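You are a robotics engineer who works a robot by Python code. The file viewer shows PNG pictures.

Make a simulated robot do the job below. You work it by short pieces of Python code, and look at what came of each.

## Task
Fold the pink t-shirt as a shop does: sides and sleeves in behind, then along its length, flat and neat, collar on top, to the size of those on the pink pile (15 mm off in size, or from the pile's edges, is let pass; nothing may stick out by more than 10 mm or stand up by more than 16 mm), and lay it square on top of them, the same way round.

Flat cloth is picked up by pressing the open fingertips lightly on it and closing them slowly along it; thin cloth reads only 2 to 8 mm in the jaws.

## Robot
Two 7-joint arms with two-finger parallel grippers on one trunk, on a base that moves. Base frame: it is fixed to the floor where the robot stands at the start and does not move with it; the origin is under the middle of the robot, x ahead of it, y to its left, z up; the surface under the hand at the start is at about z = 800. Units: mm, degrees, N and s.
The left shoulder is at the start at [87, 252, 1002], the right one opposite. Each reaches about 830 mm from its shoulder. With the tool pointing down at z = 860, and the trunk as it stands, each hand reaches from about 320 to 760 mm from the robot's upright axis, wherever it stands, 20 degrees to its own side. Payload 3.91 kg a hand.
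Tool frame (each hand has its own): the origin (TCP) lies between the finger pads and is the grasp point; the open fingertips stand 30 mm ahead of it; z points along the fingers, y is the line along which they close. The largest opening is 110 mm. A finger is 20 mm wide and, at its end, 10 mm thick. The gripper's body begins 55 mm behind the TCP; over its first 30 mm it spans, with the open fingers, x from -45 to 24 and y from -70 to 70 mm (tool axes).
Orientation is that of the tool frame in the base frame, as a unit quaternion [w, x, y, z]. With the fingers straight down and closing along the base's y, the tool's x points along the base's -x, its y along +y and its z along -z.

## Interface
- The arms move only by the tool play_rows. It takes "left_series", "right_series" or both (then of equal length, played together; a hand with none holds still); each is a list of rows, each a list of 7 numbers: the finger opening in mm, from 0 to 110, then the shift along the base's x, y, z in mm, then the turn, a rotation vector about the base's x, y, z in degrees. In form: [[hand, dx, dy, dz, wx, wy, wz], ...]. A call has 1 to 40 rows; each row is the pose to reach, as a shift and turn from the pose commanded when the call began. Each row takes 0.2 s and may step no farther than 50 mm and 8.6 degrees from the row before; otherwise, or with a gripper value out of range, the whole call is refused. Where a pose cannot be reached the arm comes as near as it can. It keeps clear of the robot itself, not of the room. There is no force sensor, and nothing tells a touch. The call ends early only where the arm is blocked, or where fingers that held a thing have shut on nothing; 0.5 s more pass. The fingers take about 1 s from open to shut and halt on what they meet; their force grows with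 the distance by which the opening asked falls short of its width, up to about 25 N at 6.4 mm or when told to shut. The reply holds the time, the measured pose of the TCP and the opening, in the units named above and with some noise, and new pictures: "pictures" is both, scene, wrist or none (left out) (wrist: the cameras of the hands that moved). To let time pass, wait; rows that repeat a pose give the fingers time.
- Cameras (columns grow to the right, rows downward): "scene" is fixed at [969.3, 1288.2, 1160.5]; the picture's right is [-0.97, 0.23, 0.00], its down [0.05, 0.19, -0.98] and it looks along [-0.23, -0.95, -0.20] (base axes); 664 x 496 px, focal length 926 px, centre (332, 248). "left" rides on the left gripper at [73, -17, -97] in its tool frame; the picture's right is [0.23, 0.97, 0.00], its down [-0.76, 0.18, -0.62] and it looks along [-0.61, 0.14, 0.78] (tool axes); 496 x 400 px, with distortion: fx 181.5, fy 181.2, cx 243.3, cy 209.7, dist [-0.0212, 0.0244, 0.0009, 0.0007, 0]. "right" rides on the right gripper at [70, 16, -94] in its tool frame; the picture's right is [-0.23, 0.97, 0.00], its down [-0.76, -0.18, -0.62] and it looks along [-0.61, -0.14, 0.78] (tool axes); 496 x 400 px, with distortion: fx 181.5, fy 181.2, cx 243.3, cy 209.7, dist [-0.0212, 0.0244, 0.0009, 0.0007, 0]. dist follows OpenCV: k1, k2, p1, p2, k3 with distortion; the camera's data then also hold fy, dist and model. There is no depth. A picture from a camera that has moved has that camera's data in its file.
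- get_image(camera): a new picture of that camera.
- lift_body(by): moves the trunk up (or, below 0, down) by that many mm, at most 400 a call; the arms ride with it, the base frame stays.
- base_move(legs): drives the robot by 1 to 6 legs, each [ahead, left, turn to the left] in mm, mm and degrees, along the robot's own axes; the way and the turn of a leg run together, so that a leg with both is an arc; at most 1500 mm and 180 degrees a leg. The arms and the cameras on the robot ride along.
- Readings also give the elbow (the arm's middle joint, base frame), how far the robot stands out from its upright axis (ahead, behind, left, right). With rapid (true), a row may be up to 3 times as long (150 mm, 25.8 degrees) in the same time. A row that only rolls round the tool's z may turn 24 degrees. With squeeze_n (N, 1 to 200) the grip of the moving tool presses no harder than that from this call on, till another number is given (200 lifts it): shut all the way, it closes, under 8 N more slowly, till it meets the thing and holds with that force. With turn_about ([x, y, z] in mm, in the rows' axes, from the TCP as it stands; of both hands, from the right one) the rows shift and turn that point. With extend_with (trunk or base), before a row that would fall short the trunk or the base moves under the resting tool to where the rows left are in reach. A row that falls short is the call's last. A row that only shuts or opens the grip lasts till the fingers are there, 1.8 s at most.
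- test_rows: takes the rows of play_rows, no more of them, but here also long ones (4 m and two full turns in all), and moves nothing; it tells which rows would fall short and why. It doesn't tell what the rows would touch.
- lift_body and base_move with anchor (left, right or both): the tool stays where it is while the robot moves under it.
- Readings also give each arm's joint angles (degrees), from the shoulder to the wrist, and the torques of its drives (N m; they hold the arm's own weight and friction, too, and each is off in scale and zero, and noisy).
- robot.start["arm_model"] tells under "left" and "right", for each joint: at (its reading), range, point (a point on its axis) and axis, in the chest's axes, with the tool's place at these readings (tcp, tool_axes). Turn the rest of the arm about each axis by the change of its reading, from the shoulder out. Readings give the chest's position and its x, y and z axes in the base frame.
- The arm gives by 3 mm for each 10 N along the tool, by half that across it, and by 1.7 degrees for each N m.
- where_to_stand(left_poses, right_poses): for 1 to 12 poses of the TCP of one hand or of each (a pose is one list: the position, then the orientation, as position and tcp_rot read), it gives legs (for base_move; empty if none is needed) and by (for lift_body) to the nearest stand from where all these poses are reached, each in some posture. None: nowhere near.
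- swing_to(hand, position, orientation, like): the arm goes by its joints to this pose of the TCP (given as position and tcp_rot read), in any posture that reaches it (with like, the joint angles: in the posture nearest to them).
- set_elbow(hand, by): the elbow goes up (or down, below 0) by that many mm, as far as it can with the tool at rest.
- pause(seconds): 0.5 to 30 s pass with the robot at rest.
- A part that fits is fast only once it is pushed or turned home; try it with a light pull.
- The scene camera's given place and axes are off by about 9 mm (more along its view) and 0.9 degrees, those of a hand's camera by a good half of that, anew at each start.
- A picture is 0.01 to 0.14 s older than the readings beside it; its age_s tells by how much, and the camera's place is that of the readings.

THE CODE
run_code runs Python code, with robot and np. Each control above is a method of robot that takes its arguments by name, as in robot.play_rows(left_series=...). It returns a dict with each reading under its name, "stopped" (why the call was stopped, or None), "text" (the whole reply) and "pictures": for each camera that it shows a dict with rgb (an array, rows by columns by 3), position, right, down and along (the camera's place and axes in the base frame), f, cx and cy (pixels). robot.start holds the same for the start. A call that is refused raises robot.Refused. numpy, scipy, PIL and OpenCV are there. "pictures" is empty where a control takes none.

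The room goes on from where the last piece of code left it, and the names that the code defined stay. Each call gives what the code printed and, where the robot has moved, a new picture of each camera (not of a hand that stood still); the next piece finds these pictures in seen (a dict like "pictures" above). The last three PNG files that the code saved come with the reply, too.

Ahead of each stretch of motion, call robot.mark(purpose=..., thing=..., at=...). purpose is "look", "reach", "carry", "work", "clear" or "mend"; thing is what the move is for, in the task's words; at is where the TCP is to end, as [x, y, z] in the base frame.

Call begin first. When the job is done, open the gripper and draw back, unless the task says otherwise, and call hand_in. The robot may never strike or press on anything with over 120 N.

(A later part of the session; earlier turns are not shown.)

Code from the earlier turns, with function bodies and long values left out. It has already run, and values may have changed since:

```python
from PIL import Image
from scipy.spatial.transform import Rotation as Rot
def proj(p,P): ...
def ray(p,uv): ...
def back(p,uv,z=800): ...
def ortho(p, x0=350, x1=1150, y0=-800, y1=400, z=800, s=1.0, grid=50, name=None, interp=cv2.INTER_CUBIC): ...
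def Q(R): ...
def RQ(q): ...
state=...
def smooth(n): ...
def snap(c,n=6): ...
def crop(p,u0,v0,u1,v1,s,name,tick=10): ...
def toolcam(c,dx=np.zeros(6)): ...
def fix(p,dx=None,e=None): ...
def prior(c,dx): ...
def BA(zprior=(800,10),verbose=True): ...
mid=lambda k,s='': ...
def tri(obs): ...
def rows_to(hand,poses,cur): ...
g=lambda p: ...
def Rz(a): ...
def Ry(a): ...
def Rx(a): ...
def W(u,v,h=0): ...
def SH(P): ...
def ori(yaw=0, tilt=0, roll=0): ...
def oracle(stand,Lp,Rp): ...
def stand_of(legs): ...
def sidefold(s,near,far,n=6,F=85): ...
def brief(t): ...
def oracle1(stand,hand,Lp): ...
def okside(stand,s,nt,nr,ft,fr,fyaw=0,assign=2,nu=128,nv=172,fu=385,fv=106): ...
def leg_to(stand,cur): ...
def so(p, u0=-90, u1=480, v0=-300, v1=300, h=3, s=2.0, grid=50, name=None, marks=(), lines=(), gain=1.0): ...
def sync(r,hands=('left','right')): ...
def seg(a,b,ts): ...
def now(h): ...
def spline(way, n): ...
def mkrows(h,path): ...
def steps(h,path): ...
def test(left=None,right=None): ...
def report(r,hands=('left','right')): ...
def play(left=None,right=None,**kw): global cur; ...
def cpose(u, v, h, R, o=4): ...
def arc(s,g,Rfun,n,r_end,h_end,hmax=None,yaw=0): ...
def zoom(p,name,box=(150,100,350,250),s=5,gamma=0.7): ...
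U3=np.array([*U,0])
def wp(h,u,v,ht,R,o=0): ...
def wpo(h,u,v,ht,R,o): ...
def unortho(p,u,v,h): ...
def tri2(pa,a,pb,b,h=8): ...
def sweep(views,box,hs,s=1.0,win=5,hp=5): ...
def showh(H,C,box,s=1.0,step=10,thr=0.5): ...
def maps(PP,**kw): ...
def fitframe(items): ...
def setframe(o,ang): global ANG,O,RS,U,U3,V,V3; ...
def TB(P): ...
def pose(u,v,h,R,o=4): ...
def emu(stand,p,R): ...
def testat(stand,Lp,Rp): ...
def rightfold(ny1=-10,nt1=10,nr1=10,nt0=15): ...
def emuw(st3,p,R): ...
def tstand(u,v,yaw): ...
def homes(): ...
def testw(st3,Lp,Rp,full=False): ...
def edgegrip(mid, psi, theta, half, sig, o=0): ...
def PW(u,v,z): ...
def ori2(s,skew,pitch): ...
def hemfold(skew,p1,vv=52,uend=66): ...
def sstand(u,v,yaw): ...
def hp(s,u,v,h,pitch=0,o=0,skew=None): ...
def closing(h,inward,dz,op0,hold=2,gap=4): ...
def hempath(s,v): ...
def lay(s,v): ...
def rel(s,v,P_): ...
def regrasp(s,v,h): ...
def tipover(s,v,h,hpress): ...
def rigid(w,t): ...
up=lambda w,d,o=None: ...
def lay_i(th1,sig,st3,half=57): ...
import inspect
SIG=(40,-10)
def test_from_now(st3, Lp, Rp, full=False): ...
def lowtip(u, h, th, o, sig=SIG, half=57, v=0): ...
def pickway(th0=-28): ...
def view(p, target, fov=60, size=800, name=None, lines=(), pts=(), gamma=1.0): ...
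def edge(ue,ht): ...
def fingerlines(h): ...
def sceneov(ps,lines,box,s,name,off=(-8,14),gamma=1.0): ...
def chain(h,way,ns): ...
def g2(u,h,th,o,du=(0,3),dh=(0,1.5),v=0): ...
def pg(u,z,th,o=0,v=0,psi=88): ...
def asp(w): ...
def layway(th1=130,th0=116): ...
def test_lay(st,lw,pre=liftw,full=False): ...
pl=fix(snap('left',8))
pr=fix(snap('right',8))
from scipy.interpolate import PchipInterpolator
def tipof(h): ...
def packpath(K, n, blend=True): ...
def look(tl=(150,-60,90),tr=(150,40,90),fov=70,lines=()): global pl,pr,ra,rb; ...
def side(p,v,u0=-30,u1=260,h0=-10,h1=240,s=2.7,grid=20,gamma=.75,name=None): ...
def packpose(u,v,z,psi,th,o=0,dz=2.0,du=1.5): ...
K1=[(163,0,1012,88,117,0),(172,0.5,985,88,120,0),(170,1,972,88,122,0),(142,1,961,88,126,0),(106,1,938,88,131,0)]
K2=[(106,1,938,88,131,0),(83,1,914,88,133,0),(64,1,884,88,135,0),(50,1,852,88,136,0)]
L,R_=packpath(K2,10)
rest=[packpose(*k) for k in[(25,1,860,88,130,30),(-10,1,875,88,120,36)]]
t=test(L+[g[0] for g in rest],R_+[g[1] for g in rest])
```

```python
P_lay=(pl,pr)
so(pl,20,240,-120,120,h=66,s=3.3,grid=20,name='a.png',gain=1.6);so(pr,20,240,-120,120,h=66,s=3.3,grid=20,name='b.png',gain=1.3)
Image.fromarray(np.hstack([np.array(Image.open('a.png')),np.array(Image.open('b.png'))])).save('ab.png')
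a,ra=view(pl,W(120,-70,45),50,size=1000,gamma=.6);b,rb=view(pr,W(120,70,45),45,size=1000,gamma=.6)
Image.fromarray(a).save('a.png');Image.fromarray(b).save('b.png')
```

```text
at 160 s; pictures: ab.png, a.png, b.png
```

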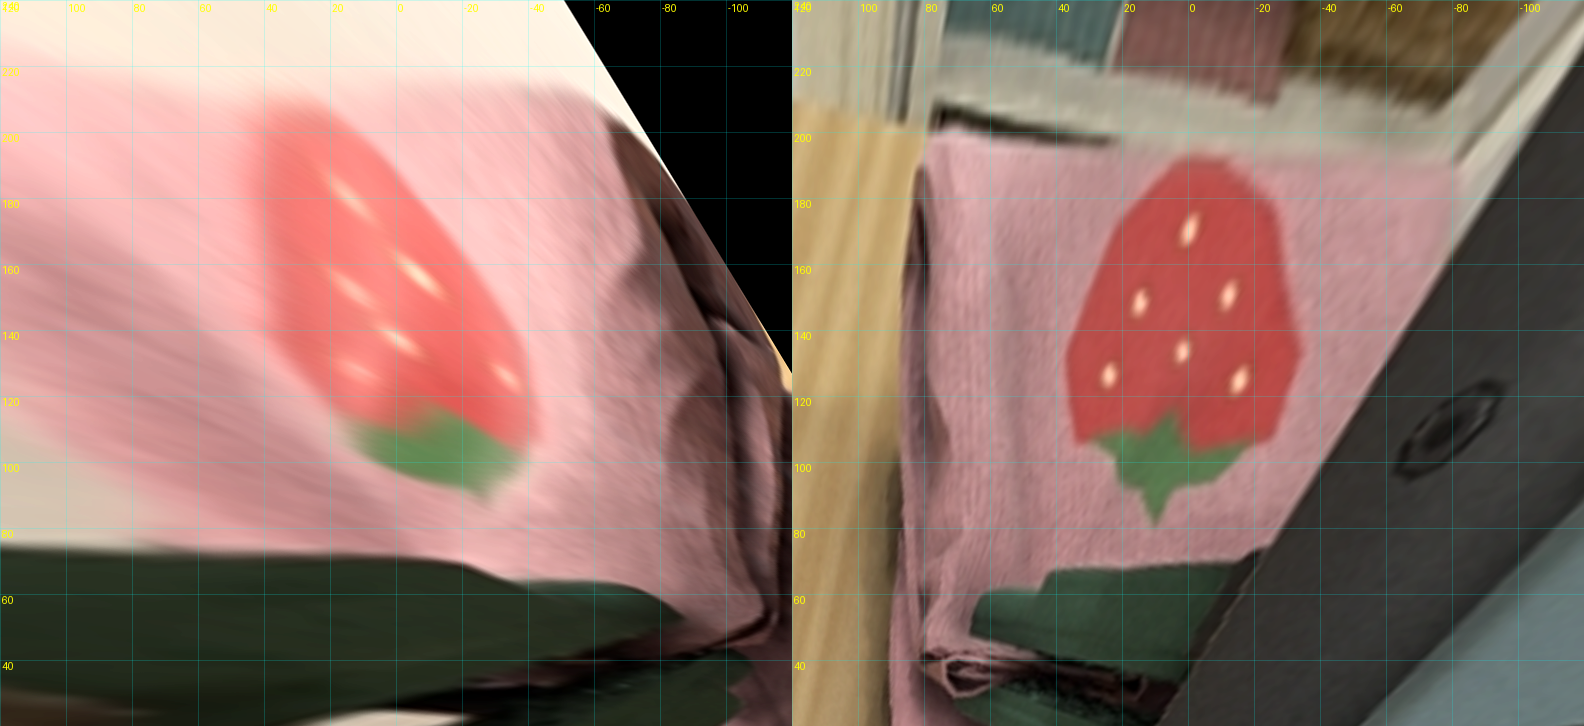

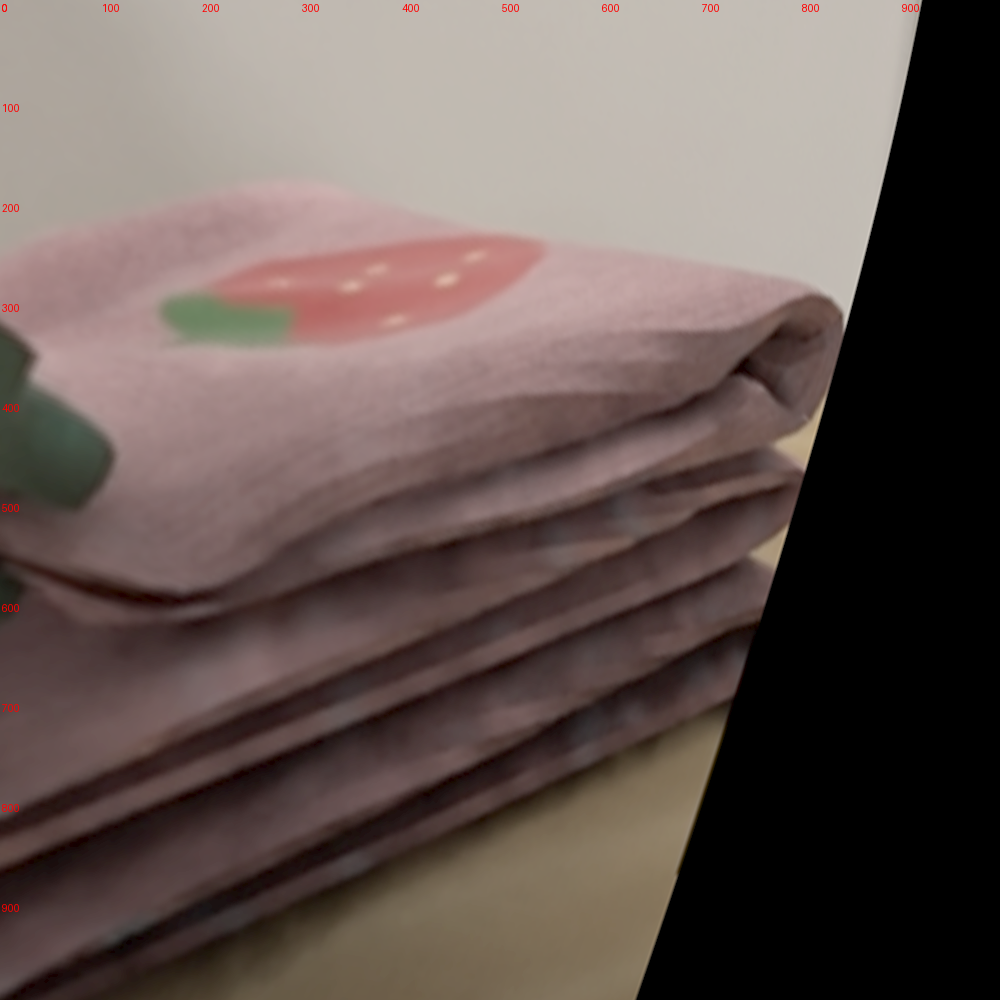

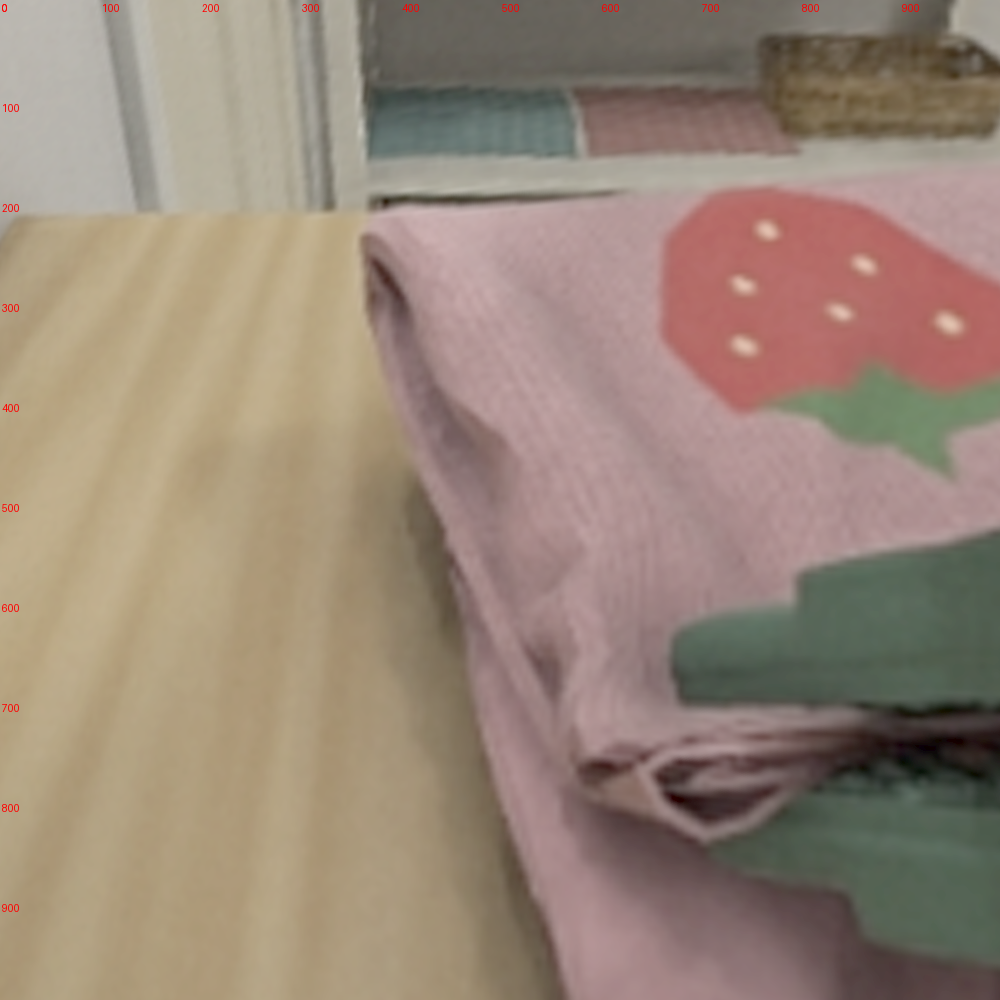

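```python
def tr(A,B):
    (c1,d1),(c2,d2)=A,B;t=np.linalg.lstsq(np.stack([d1,-d2],1),c2-c1,rcond=None)[0]
    P1,P2=c1+t[0]*d1,c2+t[1]*d2;return SH((P1+P2)/2).round(1),round(float(np.linalg.norm(P1-P2)),1)
for a_,b_ in(((475,257),(766,230)),((447,279),(864,265)),((378,269),(743,286)),((352,287),(840,312)),((397,321),(949,323)),((281,283),(744,346)),((165,347),(950,475))):
    print(tr(ra(*a_),rb(*b_)))
def atv(r,v):
    c,d=r;c_=SH(c);d_=SH(c+d)-c_;return (c_+d_*(v-c_[1])/d_[1]).round(1)
def ath(r,h):
    c,d=r;c_=SH(c);d_=SH(c+d)-c_;return (c_+d_*(h-c_[2])/d_[2]).round(1)
for v in(-72,-76,-80): print('near apex',atv(ra(842,330),v),'top',atv(ra(810,292),v),'bottom',atv(ra(790,432),v),'pile end',atv(ra(803,475),v))
for h in(55,62,68): print('far apex',ath(rb(365,238),h),ath(rb(380,210),h))
print(tr(ra(280,180),rb(385,208)))
```

```text
(array([169.2,   0.4,  67.7]), 1.9)
(array([151.7, -12.9,  66.5]), 2.2)
(array([151.7,  12.9,  65.1]), 2.2)
(array([137. ,  -0.4,  65. ]), 1.8)
(array([133.3, -21.9,  61.9]), 2.2)
(array([132.1,  21. ,  63.3]), 1.8)
(array([95.7, -0.2, 57.6]), 4.6)
near apex [203.  -72.   60.2] top [191.3 -72.   68.9] bottom [189.7 -72.   42.3] pile end [195.5 -72.   32.1]
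near apex [196.9 -76.   61.7] top [185.6 -76.   70.1] bottom [184.1 -76.   44.4] pile end [189.7 -76.   34.7]
near apex [190.8 -80.   63.3] top [179.9 -80.   71.4] bottom [178.4 -80.   46.6] pile end [183.8 -80.   37.2]
far apex [211.5  78.4  55. ] [226.2  72.4  55. ]
far apex [196.1  80.4  62. ] [209.9  74.8  62. ]
far apex [182.9  82.2  68. ] [196.   76.8  68. ]
(array([165.7,  80.4,  80.4]), 1.8)
at 160 s; pictures: none, as the robot has not moved
```

```python
rows=[(50,857,136,0),(52,860,136,11),(54,862,136,19),(52,864,136,27),(44,866,135,32),(33,867,134,34),(21,868,132,36),(8,870,129,37),(-5,873,126,38),(-17,880,122,39),(-25,892,118,40),(-29,906,114,40),(-30,916,112,40)]
G=[packpose(u,1,z,88,th,o) for u,z,th,o in rows];L=[g[0] for g in G];R_=[g[1] for g in G]
print(steps('left',L),steps('right',R_))
t=test(L,R_);print(t)
if brief(t)=='OK':
    robot.mark(purpose='clear',thing='folded pink t-shirt',at=[float(x) for x in PW(-41,0,944)])
    r=play(L,R_)
    look((80,-40,45),(80,40,45),70)
    so(pr,-40,240,-150,150,h=58,s=513/280,grid=20,name='b.png',gain=1.3)
    Image.fromarray(np.hstack([side(pl,-80,h1=180),np.array(Image.open('b.png'))])).save('sd.png')
```

```text
(np.float64(14.924082175688488), np.float64(4.000000000000008)) (np.float64(15.05777493644686), np.float64(4.000000000000012))
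every row is in reach
clock 163.3 stopped None
left tip [-28.2 -56.2 119.8] err [-0.2 -0.3 -0.1] rot err [ 0.   0.2 -0. ] open 38.6 
   q [143.1, 20.9, -96.0, 112.7, 64.7, -61.5, 99.4] tau [15.51, 0.34, 9.29, -5.29, -0.64, 0.42, 0.35] elbow [485.1, -85.9, 1095.9]
right tip [-31.4  57.8 122.2] err [-0.1 -0.1  0.2] rot err [0.1 0.1 0. ] open 38.9 
   q [139.9, -7.1, -97.0, 38.1, 84.3, -107.7, -129.9] tau [21.45, 2.12, 4.71, -1.65, -0.44, -0.52, 0.04] elbow [581.1, -602.0, 1080.1]
[ -34. -189.  176.] [-70. 113. 263.]
at 163 s; pictures: scene, right, left, ab.png, b.png, sd.png
```

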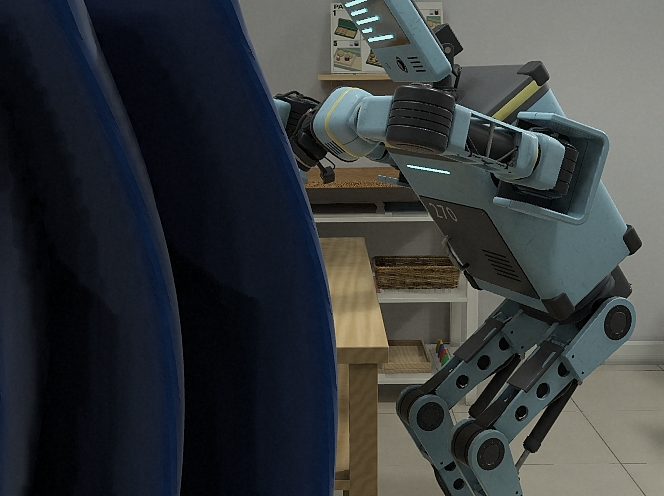

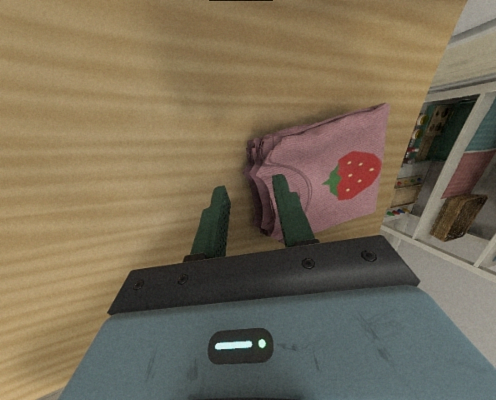

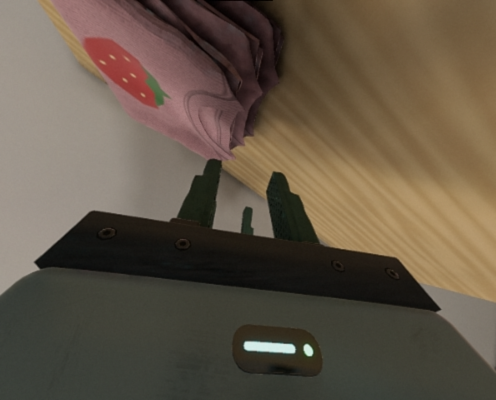

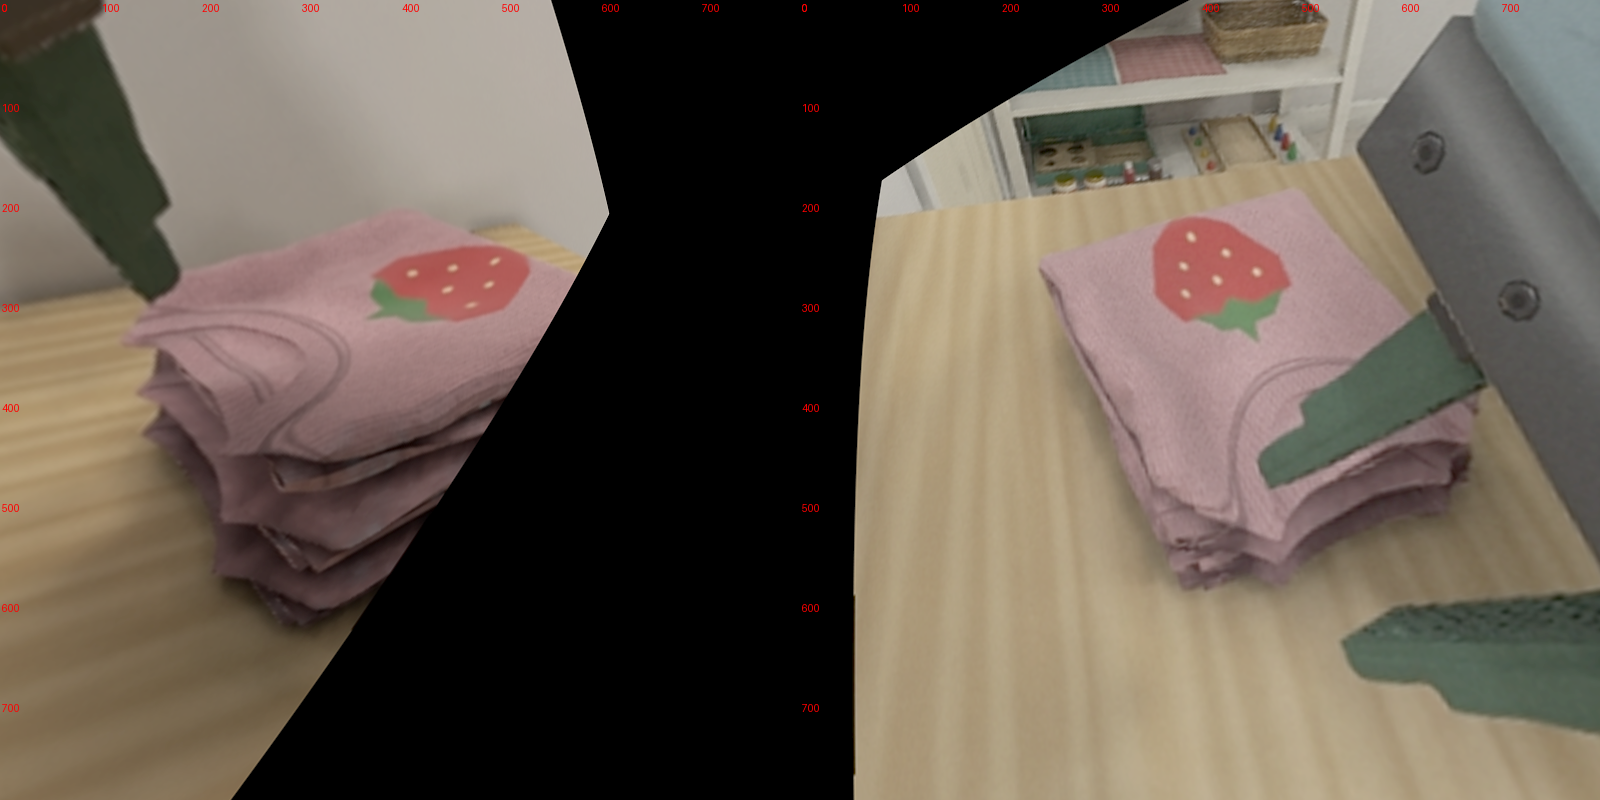

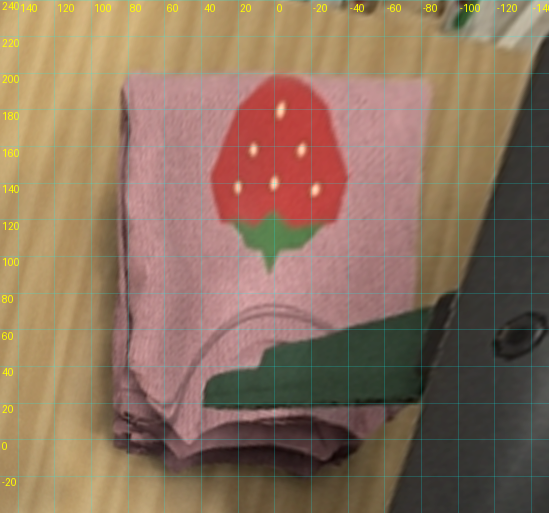

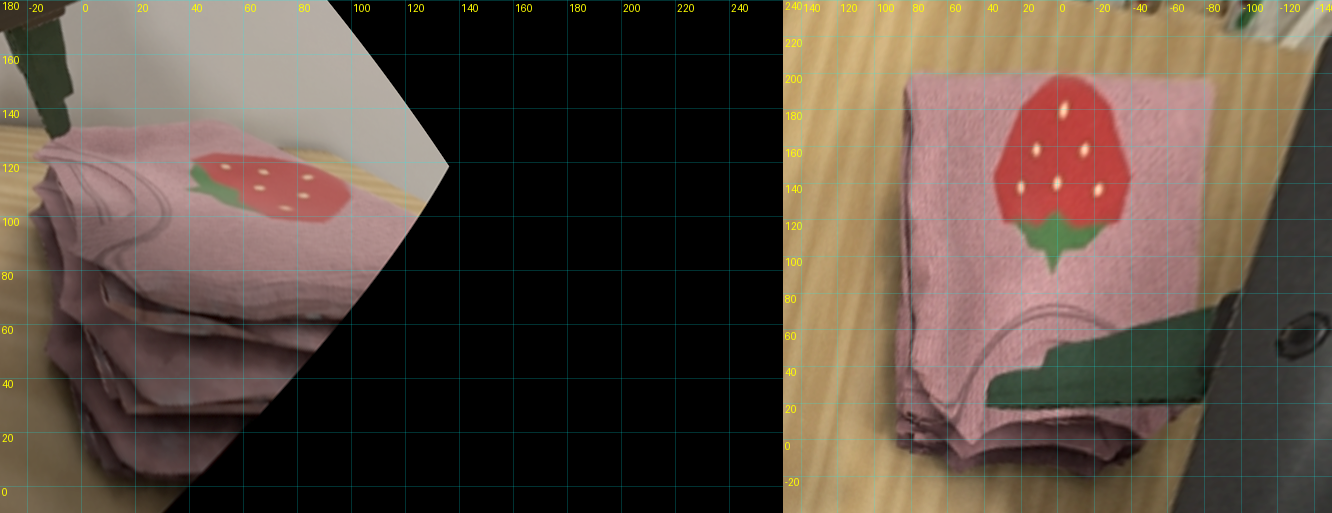

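```python
P_rel=(pl,pr)
a,ra=view(pl,W(60,-10,50),45,size=1000,gamma=.6);b,rb=view(pr,W(70,10,50),48,size=1000,gamma=.6)
Image.fromarray(a).save('a.png');Image.fromarray(b).save('b.png')
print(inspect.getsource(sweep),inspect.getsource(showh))
```

```text
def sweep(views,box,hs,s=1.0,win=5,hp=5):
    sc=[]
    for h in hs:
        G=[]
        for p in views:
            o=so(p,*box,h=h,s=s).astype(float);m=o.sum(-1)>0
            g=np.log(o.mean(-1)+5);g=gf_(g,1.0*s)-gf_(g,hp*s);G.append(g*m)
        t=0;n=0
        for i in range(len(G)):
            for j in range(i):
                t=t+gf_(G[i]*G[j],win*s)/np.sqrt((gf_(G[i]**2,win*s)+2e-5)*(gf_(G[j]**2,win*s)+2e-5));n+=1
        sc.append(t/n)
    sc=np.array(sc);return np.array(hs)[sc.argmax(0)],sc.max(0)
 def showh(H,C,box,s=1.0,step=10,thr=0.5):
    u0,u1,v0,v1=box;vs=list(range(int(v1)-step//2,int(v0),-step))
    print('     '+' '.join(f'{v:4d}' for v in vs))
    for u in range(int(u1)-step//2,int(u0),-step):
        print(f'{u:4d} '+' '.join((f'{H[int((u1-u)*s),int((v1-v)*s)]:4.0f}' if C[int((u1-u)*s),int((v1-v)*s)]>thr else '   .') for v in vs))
at 163 s; pictures: a.png, b.png
```

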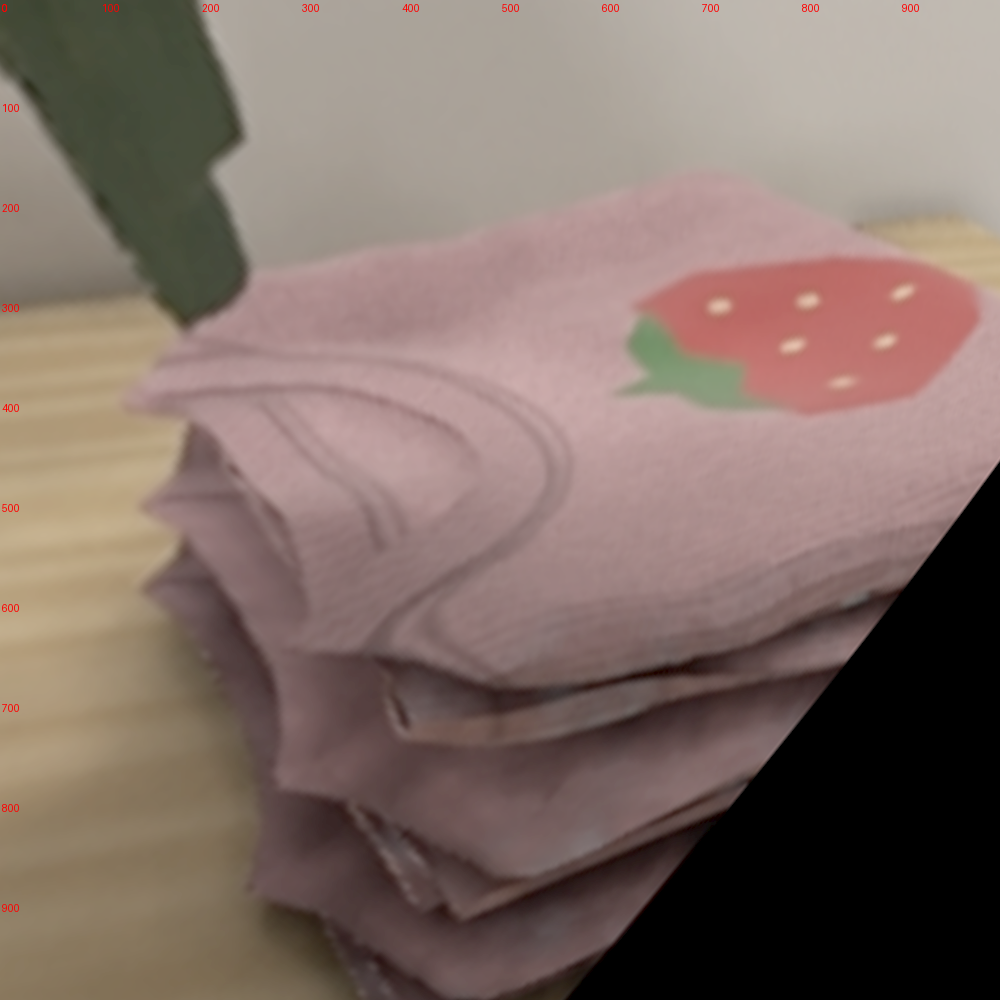

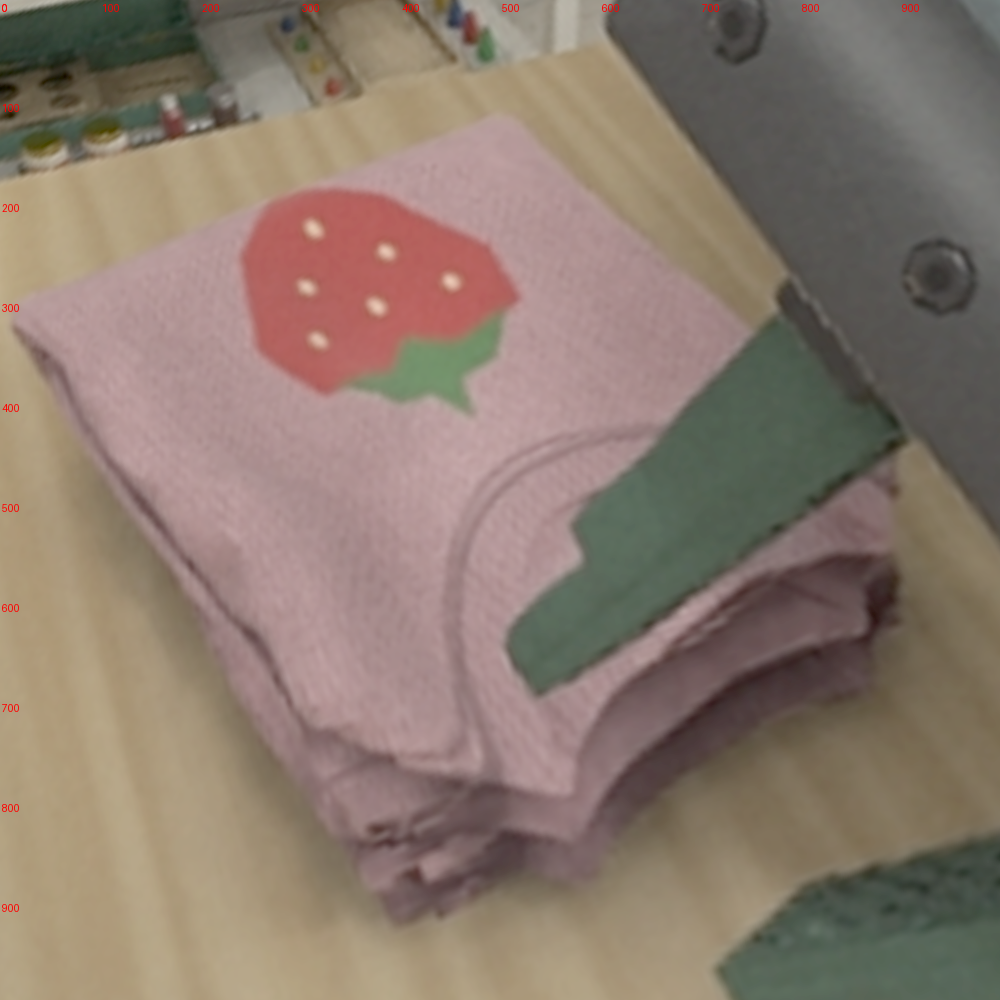

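```python
for nm,a_,b_ in(('seed top',(903,292),(313,229)),('seed',(884,342),(386,252)),('seed',(807,301),(307,287)),('seed c',(792,346),(376,306)),('seed',(843,383),(451,281)),('seed',(720,306),(318,341)),('leaf',(615,394),(473,415)),
  ('far collar tip',(122,402),(571,794)),('near collar tip',(286,649),(894,552)),('pile far tip',(140,508),(578,838)),('pile near tip',(278,783),(866,633)),('low far tip',(141,591),(585,882)),('low near tip',(250,891),(866,690)),('far fold corner',(700,172),(20,305)),('collar front',(570,465),(545,437))):
    print(nm,tr(ra(*a_),rb(*b_)))
for h in(45,50,55,60): print(h,'near shoulder',ath(ra(495,683),h),'near hem corner',ath(ra(408,738),h),'side',ath(ra(700,690),h),'| far shoulder',ath(rb(300,725),h),'near fold corner',ath(rb(505,115),h),'far fold',ath(rb(15,322),h))
print('pile near shoulder',ath(ra(510,877),32),ath(ra(462,917),26))
```

```text
seed top (array([170.6,   1.4,  67.5]), 2.9)
seed (array([153.6, -11.7,  63.8]), 2.6)
seed (array([153.4,  13.9,  64.1]), 2.5)
seed c (array([139.1,   1.2,  60.8]), 2.4)
seed (array([134.6, -20.5,  62. ]), 2.8)
seed (array([134.1,  22.1,  63.4]), 2.9)
leaf (array([92.6,  2.5, 58.7]), 3.5)
far collar tip (array([-1.2, 46.9, 59.3]), 3.6)
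near collar tip (array([  1.4, -48. ,  59.9]), 5.1)
pile far tip (array([-1.9, 44. , 35. ]), 3.4)
pile near tip (array([ -1.8, -45.7,  31.8]), 4.6)
low far tip (array([-5. , 43. , 14.5]), 3.1)
low near tip (array([ -8.4, -46.7,  11.1]), 2.9)
far fold corner (array([172.3,  82.2,  76.2]), 3.0)
collar front (array([76.7, -9.3, 53.6]), 1.1)
45 near shoulder [ 36.6 -53.1  45. ] near hem corner [ 18.6 -58.4  45. ] side [ 65.5 -70.2  45. ] | far shoulder [48.6 79.3 45. ] near fold corner [211.5 -96.8  45. ] far fold [209.5  80.4  45. ]
50 near shoulder [ 33.9 -58.3  50. ] near hem corner [ 16.6 -63.4  50. ] side [ 61.7 -74.7  50. ] | far shoulder [45.9 80.1 50. ] near fold corner [205. -92.  50.] far fold [203.   81.1  50. ]
55 near shoulder [ 31.2 -63.5  55. ] near hem corner [ 14.6 -68.4  55. ] side [ 58.  -79.3  55. ] | far shoulder [43.1 80.9 55. ] near fold corner [198.6 -87.2  55. ] far fold [196.6  81.9  55. ]
60 near shoulder [ 28.5 -68.7  60. ] near hem corner [ 12.6 -73.4  60. ] side [ 54.2 -83.8  60. ] | far shoulder [40.4 81.7 60. ] near fold corner [192.1 -82.3  60. ] far fold [190.2  82.7  60. ]
pile near shoulder [ 25.2 -80.   32. ] [ 17.6 -78.8  26. ]
at 163 s; pictures: none, as the robot has not moved
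```

```python
def pair(u,v,z,psi,th,half,sl,sr,ol,orr):
    g=edgegrip(PW(u,v,z),psi,th,half,(sl,sr));return [(ol,*g[0][1:]),(orr,*g[1][1:])]
def pairpath(K,n):
    K=np.array(K,float);d=[max(np.linalg.norm(b[:3]-a[:3])/40,np.linalg.norm(b[3:5]-a[3:5])/7,0.2) for a,b in zip(K,K[1:])]
    s=np.r_[0,np.cumsum(d)];s/=s[-1];t=np.clip(smooth(n),0,1);X=PchipInterpolator(s,K)(t)
    g0=pair(*K[0]);out=[[],[]]
    for i,h in enumerate(('left','right')):
        dp=state[h]['p']-g0[i][1];dr=(state[h]['R']*g0[i][2].inv()).as_rotvec()
        for x,tt in zip(X,t):
            o,p,R=pair(*x)[i];out[i].append((o,p+(1-tt)*dp,Rot.from_rotvec((1-tt)*dr)*R))
    return out
for sl,sr,th in((10,5,90),(15,5,90),(20,0,90),(15,5,80),(20,5,75)):
    K=[(-30,1,916,88,112,57,40,-10,40,40),(40,0,945,45,100,64,(40+sl)/2,(sr-10)/2,75,75),(106,1,955,-2,th,72,sl,sr,108,110)]
    L,R_=pairpath(K,16)
    dn=pair(106,1,845,-2,90,72,sl,sr,108,110)
    print(sl,sr,th,steps('left',L),steps('right',R_),brief(test(L+[dn[0]],R_+[dn[1]]).replace('\n',' | ')))
```

```text
10 5 90 (np.float64(9.691053745395344), np.float64(7.964822687378138)) (np.float64(19.419847223304604), np.float64(7.505690723923095)) left: row 14, 15, 16, 17 (row 14:  would meet the robot's body; short by 5.0
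15 5 90 (np.float64(9.622038804261825), np.float64(7.795221062769082)) (np.float64(19.419847223304604), np.float64(7.505690723923095)) left: row 15, 16, 17 (row 15:  would meet the robot's body; short by 4.0
20 0 90 (np.float64(9.579780950261108), np.float64(7.641845480116261)) (np.float64(19.21732990175638), np.float64(7.387708991672687)) OK
15 5 80 (np.float64(9.091674963586753), np.float64(7.975103754314817)) (np.float64(19.832378096784517), np.float64(7.695702519284056)) OK
20 5 75 (np.float64(8.755064435505808), np.float64(7.9047293936656)) (np.float64(20.028964712387157), np.float64(7.777144738190814)) OK
at 163 s; pictures: scene
```

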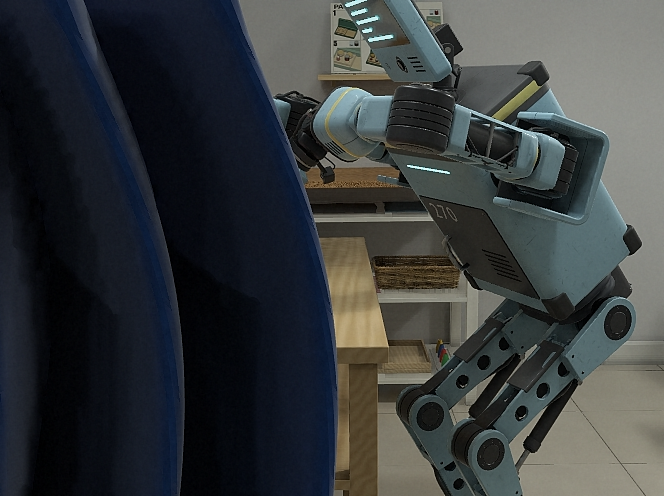

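```python
K=[(-30,1,916,88,112,57,40,-10,40,40),(40,0,942,45,100,64,30,-5,75,75),(106,1,940,-2,90,72,20,0,108,110)]
L,R_=pairpath(K,16);t=test(L,R_);print(t,steps('left',L))
if brief(t)=='OK':
    robot.mark(purpose='reach',thing='folded pink t-shirt on the pile',at=[float(x) for x in PW(178,1,885)])
    r=play(L,R_)
    pl=fix(snap('left',10));pr=fix(snap('right',10));print(SH(pl['position']).round(),SH(pr['position']).round())
    so(pl,-40,240,-140,140,h=62,s=2.8,grid=20,name='a.png',gain=1.4);so(pr,-40,240,-140,140,h=62,s=2.8,grid=20,name='b.png',gain=1.4)
    Image.fromarray(np.hstack([np.array(Image.open('a.png')),np.array(Image.open('b.png'))])).save('ab.png')
    a,ra=view(pl,W(80,0,50),65,gamma=.65);b,rb=view(pr,W(130,0,50),65,gamma=.6)
    Image.fromarray(np.hstack([a,b])).save('vw.png')
    Image.fromarray(np.hstack([pl['rgb'],pr['rgb']])).resize((1984,800),Image.BICUBIC).save('raw.png')
```

```text
every row is in reach (np.float64(9.421829347186277), np.float64(7.641845480116261))
clock 167.0 stopped None
left tip [ 33.8   0.7 144.3] err [-0.3  0.3  0.3] rot err [-0.  -0.1 -0.3] open 105.6 
   q [138.4, -9.5, -83.2, 41.8, 110.1, -89.1, -47.7] tau [20.01, 1.46, 6.18, -3.08, 0.12, 0.43, 0.32] elbow [520.1, -258.1, 1078.1]
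right tip [177.8   0.8 144. ] err [-0.2  0.2  0. ] rot err [-0.   0.   0.1] open 107.9 
   q [148.6, 43.5, -97.2, 88.2, 106.4, -99.3, -33.7] tau [16.81, -1.41, 7.8, -1.26, -0.19, -0.35, 0.06] elbow [553.1, -888.9, 1102.0]
[-73. -14. 241.] [258. -17. 277.]
at 167 s; pictures: scene, right, left, ab.png, vw.png, raw.png
```

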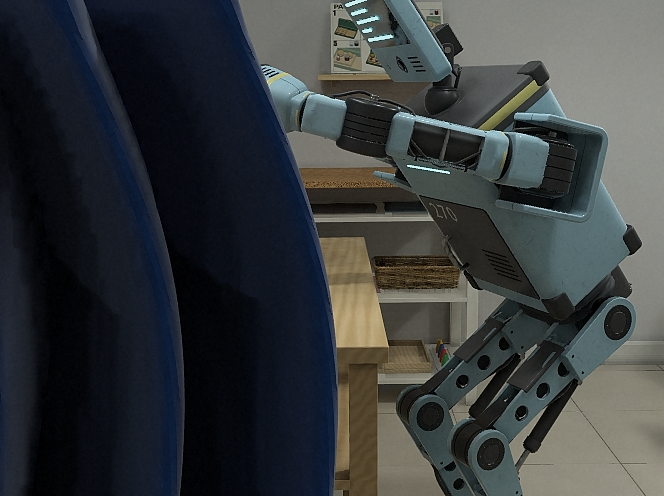

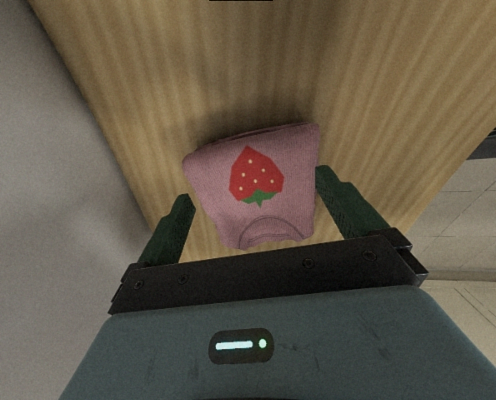

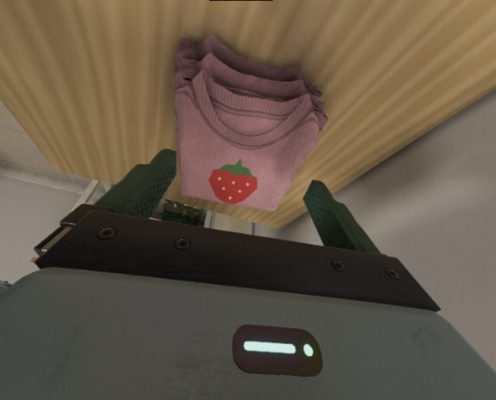

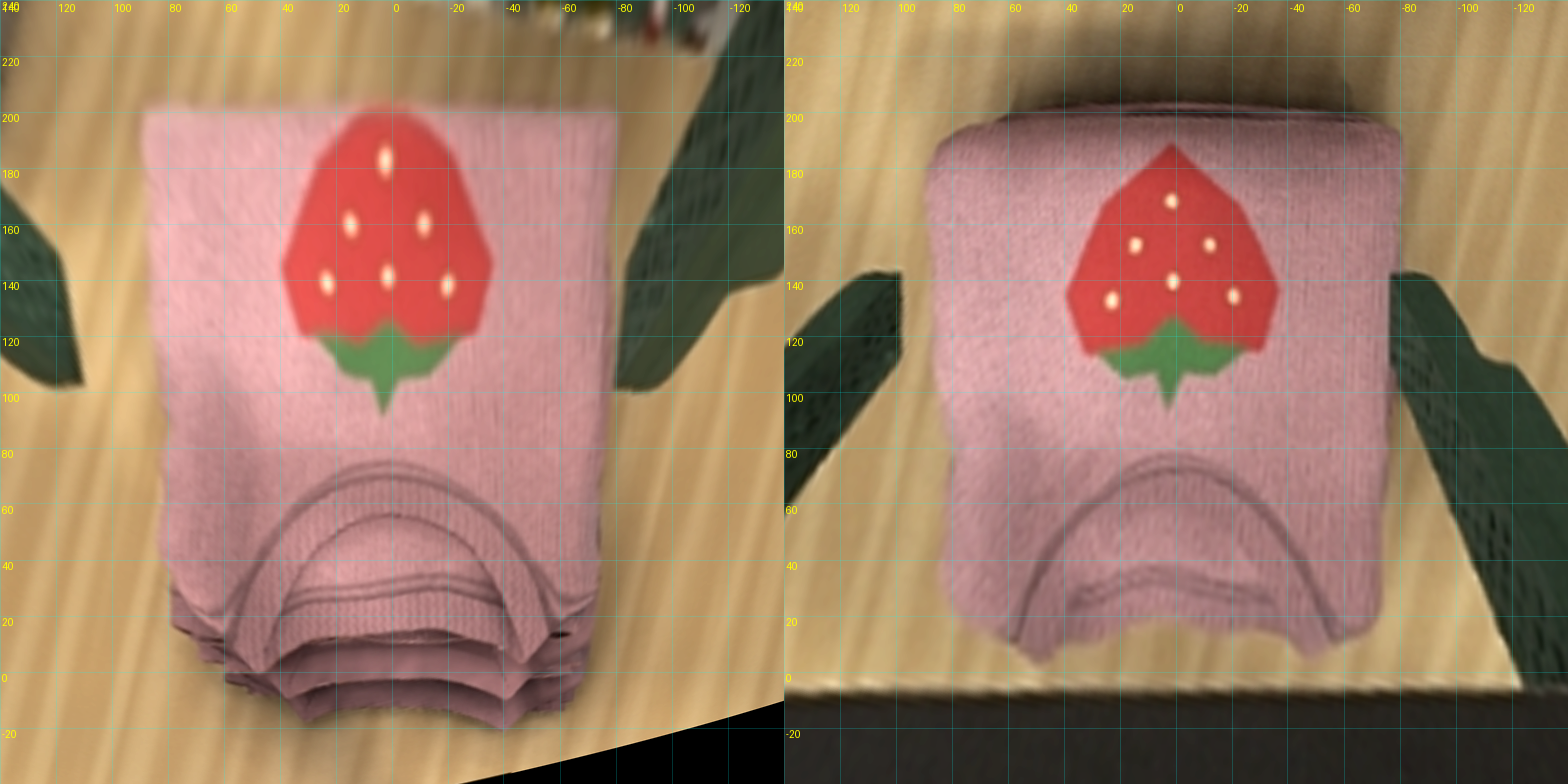

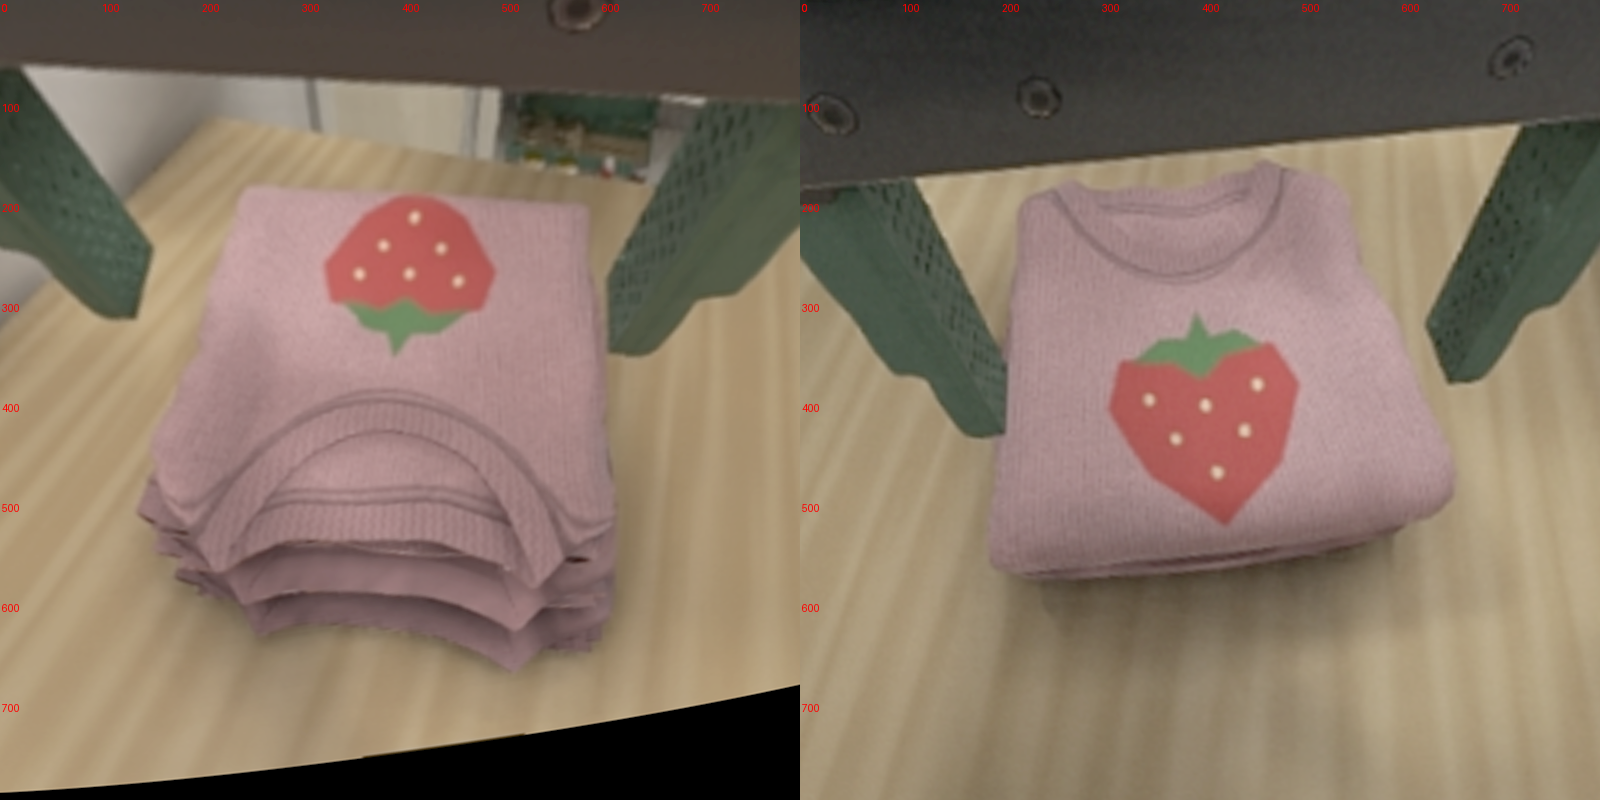

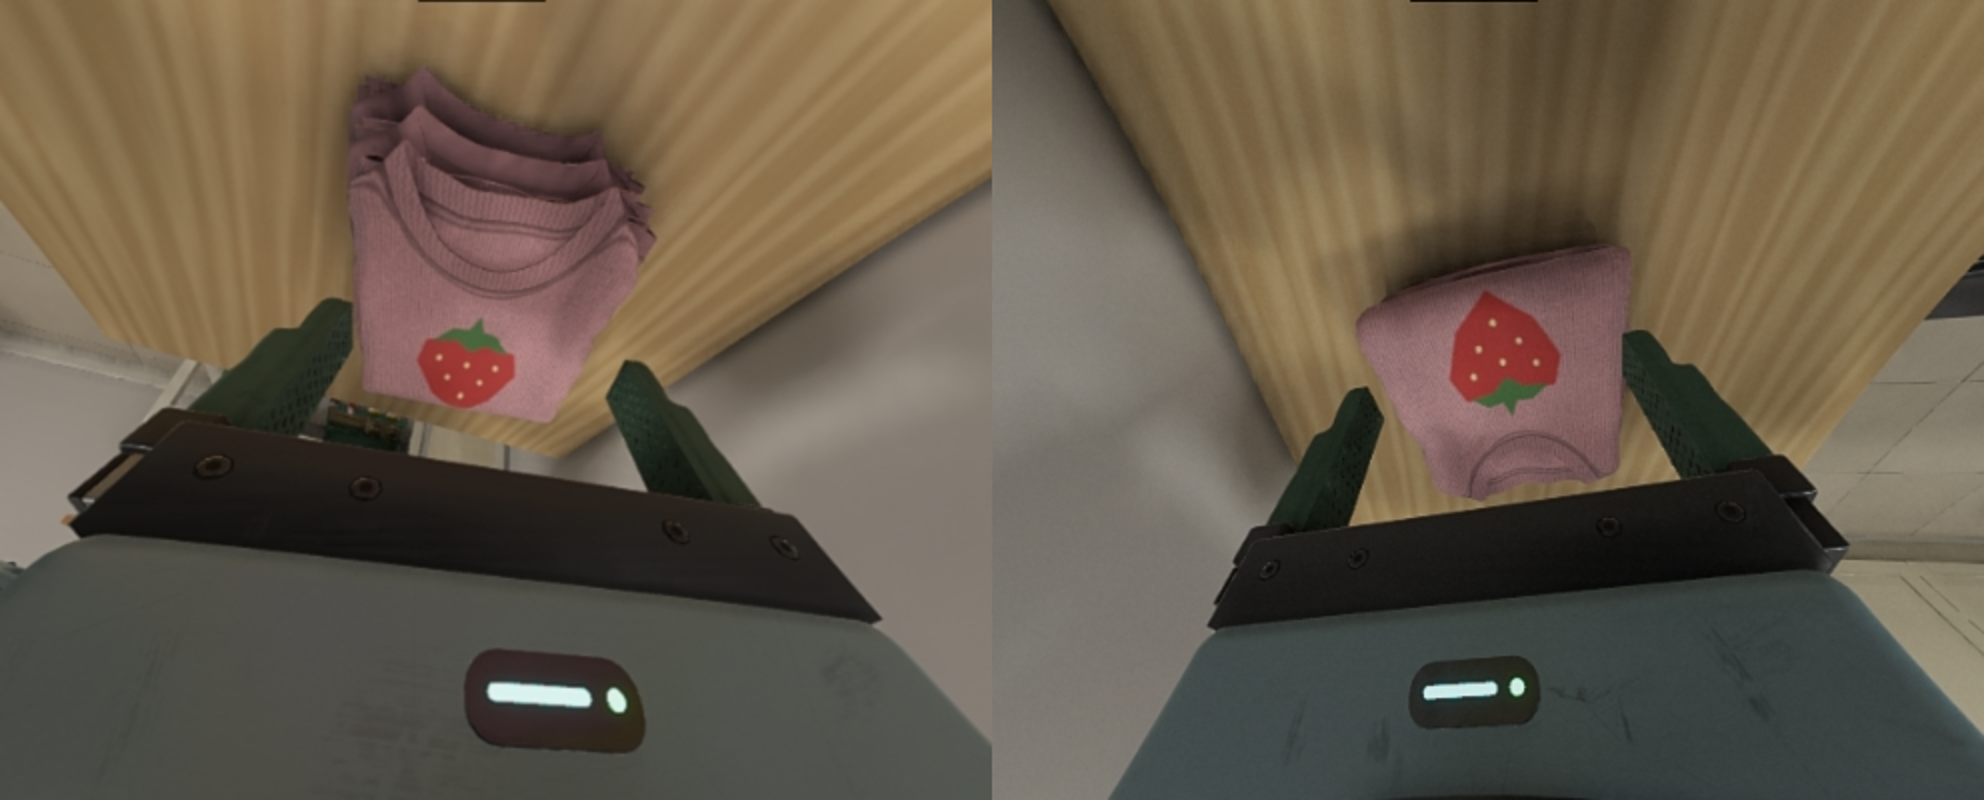

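```python
P_hov=(pl,pr)
box=(0,200,-85,95)
H,C=sweep([pl,pr],box,np.arange(44,86,1.0),win=6);showh(H,C,box,thr=0.45)
for nm,a_,b_ in(('seed top',(183,2.5),(168.5,1.5)),('seed',(160,15),(153,14.5)),('seed',(160,-11),(153,-12)),('seed c',(141.5,1.7),(139.5,1)),('leaf',(92,3.5),(93,2.7)),('collar',(72,3),(74.5,2)),('far tip',(0.5,47),(3,48.5)),('near tip',(3.5,-46),(5.5,-48)),('back collar',(33,-12),(36,0))):
    print(nm,tri2(pl,a_,pr,b_,62))
a,ra2=view(pl,W(15,0,40),50,size=1200,gamma=.6);Image.fromarray(a[300:1000]).save('a.png')
```

```text
90   80   70   60   50   40   30   20   10    0  -10  -20  -30  -40  -50  -60  -70  -80
 195    .    .    .   65   65   65   66    .    .   70   70   65   64   64   64   64   64    .
 185    .   74    .    .   65   68   71   72   72   71   71   71   70   64   64   69   69   77
 175   73   75   73    .   46   70   71   71   71   70   71   71   71    .   76   60   75   75
 165   53   74   77   75   73   70   70   71   46   46   67   69   69   68   73   73   73   72
 155   54   62   76    .   68   69   69   66   66   45   66   66   67   67   67    .   85   44
 145   56   63   76    .   68   68   67   66   64   63   65   65   66   67   67   84   85    .
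 135   56   58   76    .   67   67   66   66   63   63   64   64   65   68   68   58   53   47
 125   58   59   75   85   67   66   66   65   63   62   63   64   65   67   68   57   47   46
 115   78   79   75   85   66   66   66   65   62   61   62   64   65   66   68   56   47   44
 105   79   79   75   71   66   66   65   63   61   61   62   63   64   66   68   68   64   44
  95   82   80   75   66   66   65   64   62   61   61   61   62   63   64   67   67   64   44
  85   82   82   76   75   67   63   62   61   61   61   61   61   62   63   81   67   63   57
  75   83   82   74   74   68   63   63   62   61   61   60   61   62   63   65   66   62   59
  65   83   75   74   63   62   63   63   62   82   51   61   62   63   63   65   65   62   50
  55   83   74   74   62   62   63   63   50   82   82   83   51   63   64   65   66   51   49
  45   72   73   73   62   63   63   79   81   58   74   74   63   64   65   66   67    .    .
  35   74   78    .   64   63   63   61   59   59   60   63   64   47   46   67   68    .    .
  25    .    .    .   67   63   62   48   46   46   84   85   51   50   67   68    .    .    .
  15    .    .    .    .    .   48   48   73   74   75   75   50   50    .    .    .    .   44
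   5   55    .    .   75    .   49   72   74   74   75   75   74   73    .    .    .   47   47
seed top (array([171.8,   1.3,  69.8]), np.float64(0.4))
seed (array([154.9,  14.1,  65.9]), np.float64(0.2))
seed (array([154.9, -11.6,  65.9]), np.float64(0.4))
seed c (array([140.1,   1.3,  63.1]), np.float64(0.3))
leaf (array([92.5,  3.1, 61.4]), np.float64(0.3))
collar (array([73.2,  2.7, 60.5]), np.float64(0.4))
far tip (array([ 1.3, 48.3, 60.3]), np.float64(0.7))
near tip (array([  4.1, -47.2,  60.7]), np.float64(1.2))
back collar (array([34.3, -5.9, 60.4]), np.float64(5.7))
at 167 s; pictures: a.png
```

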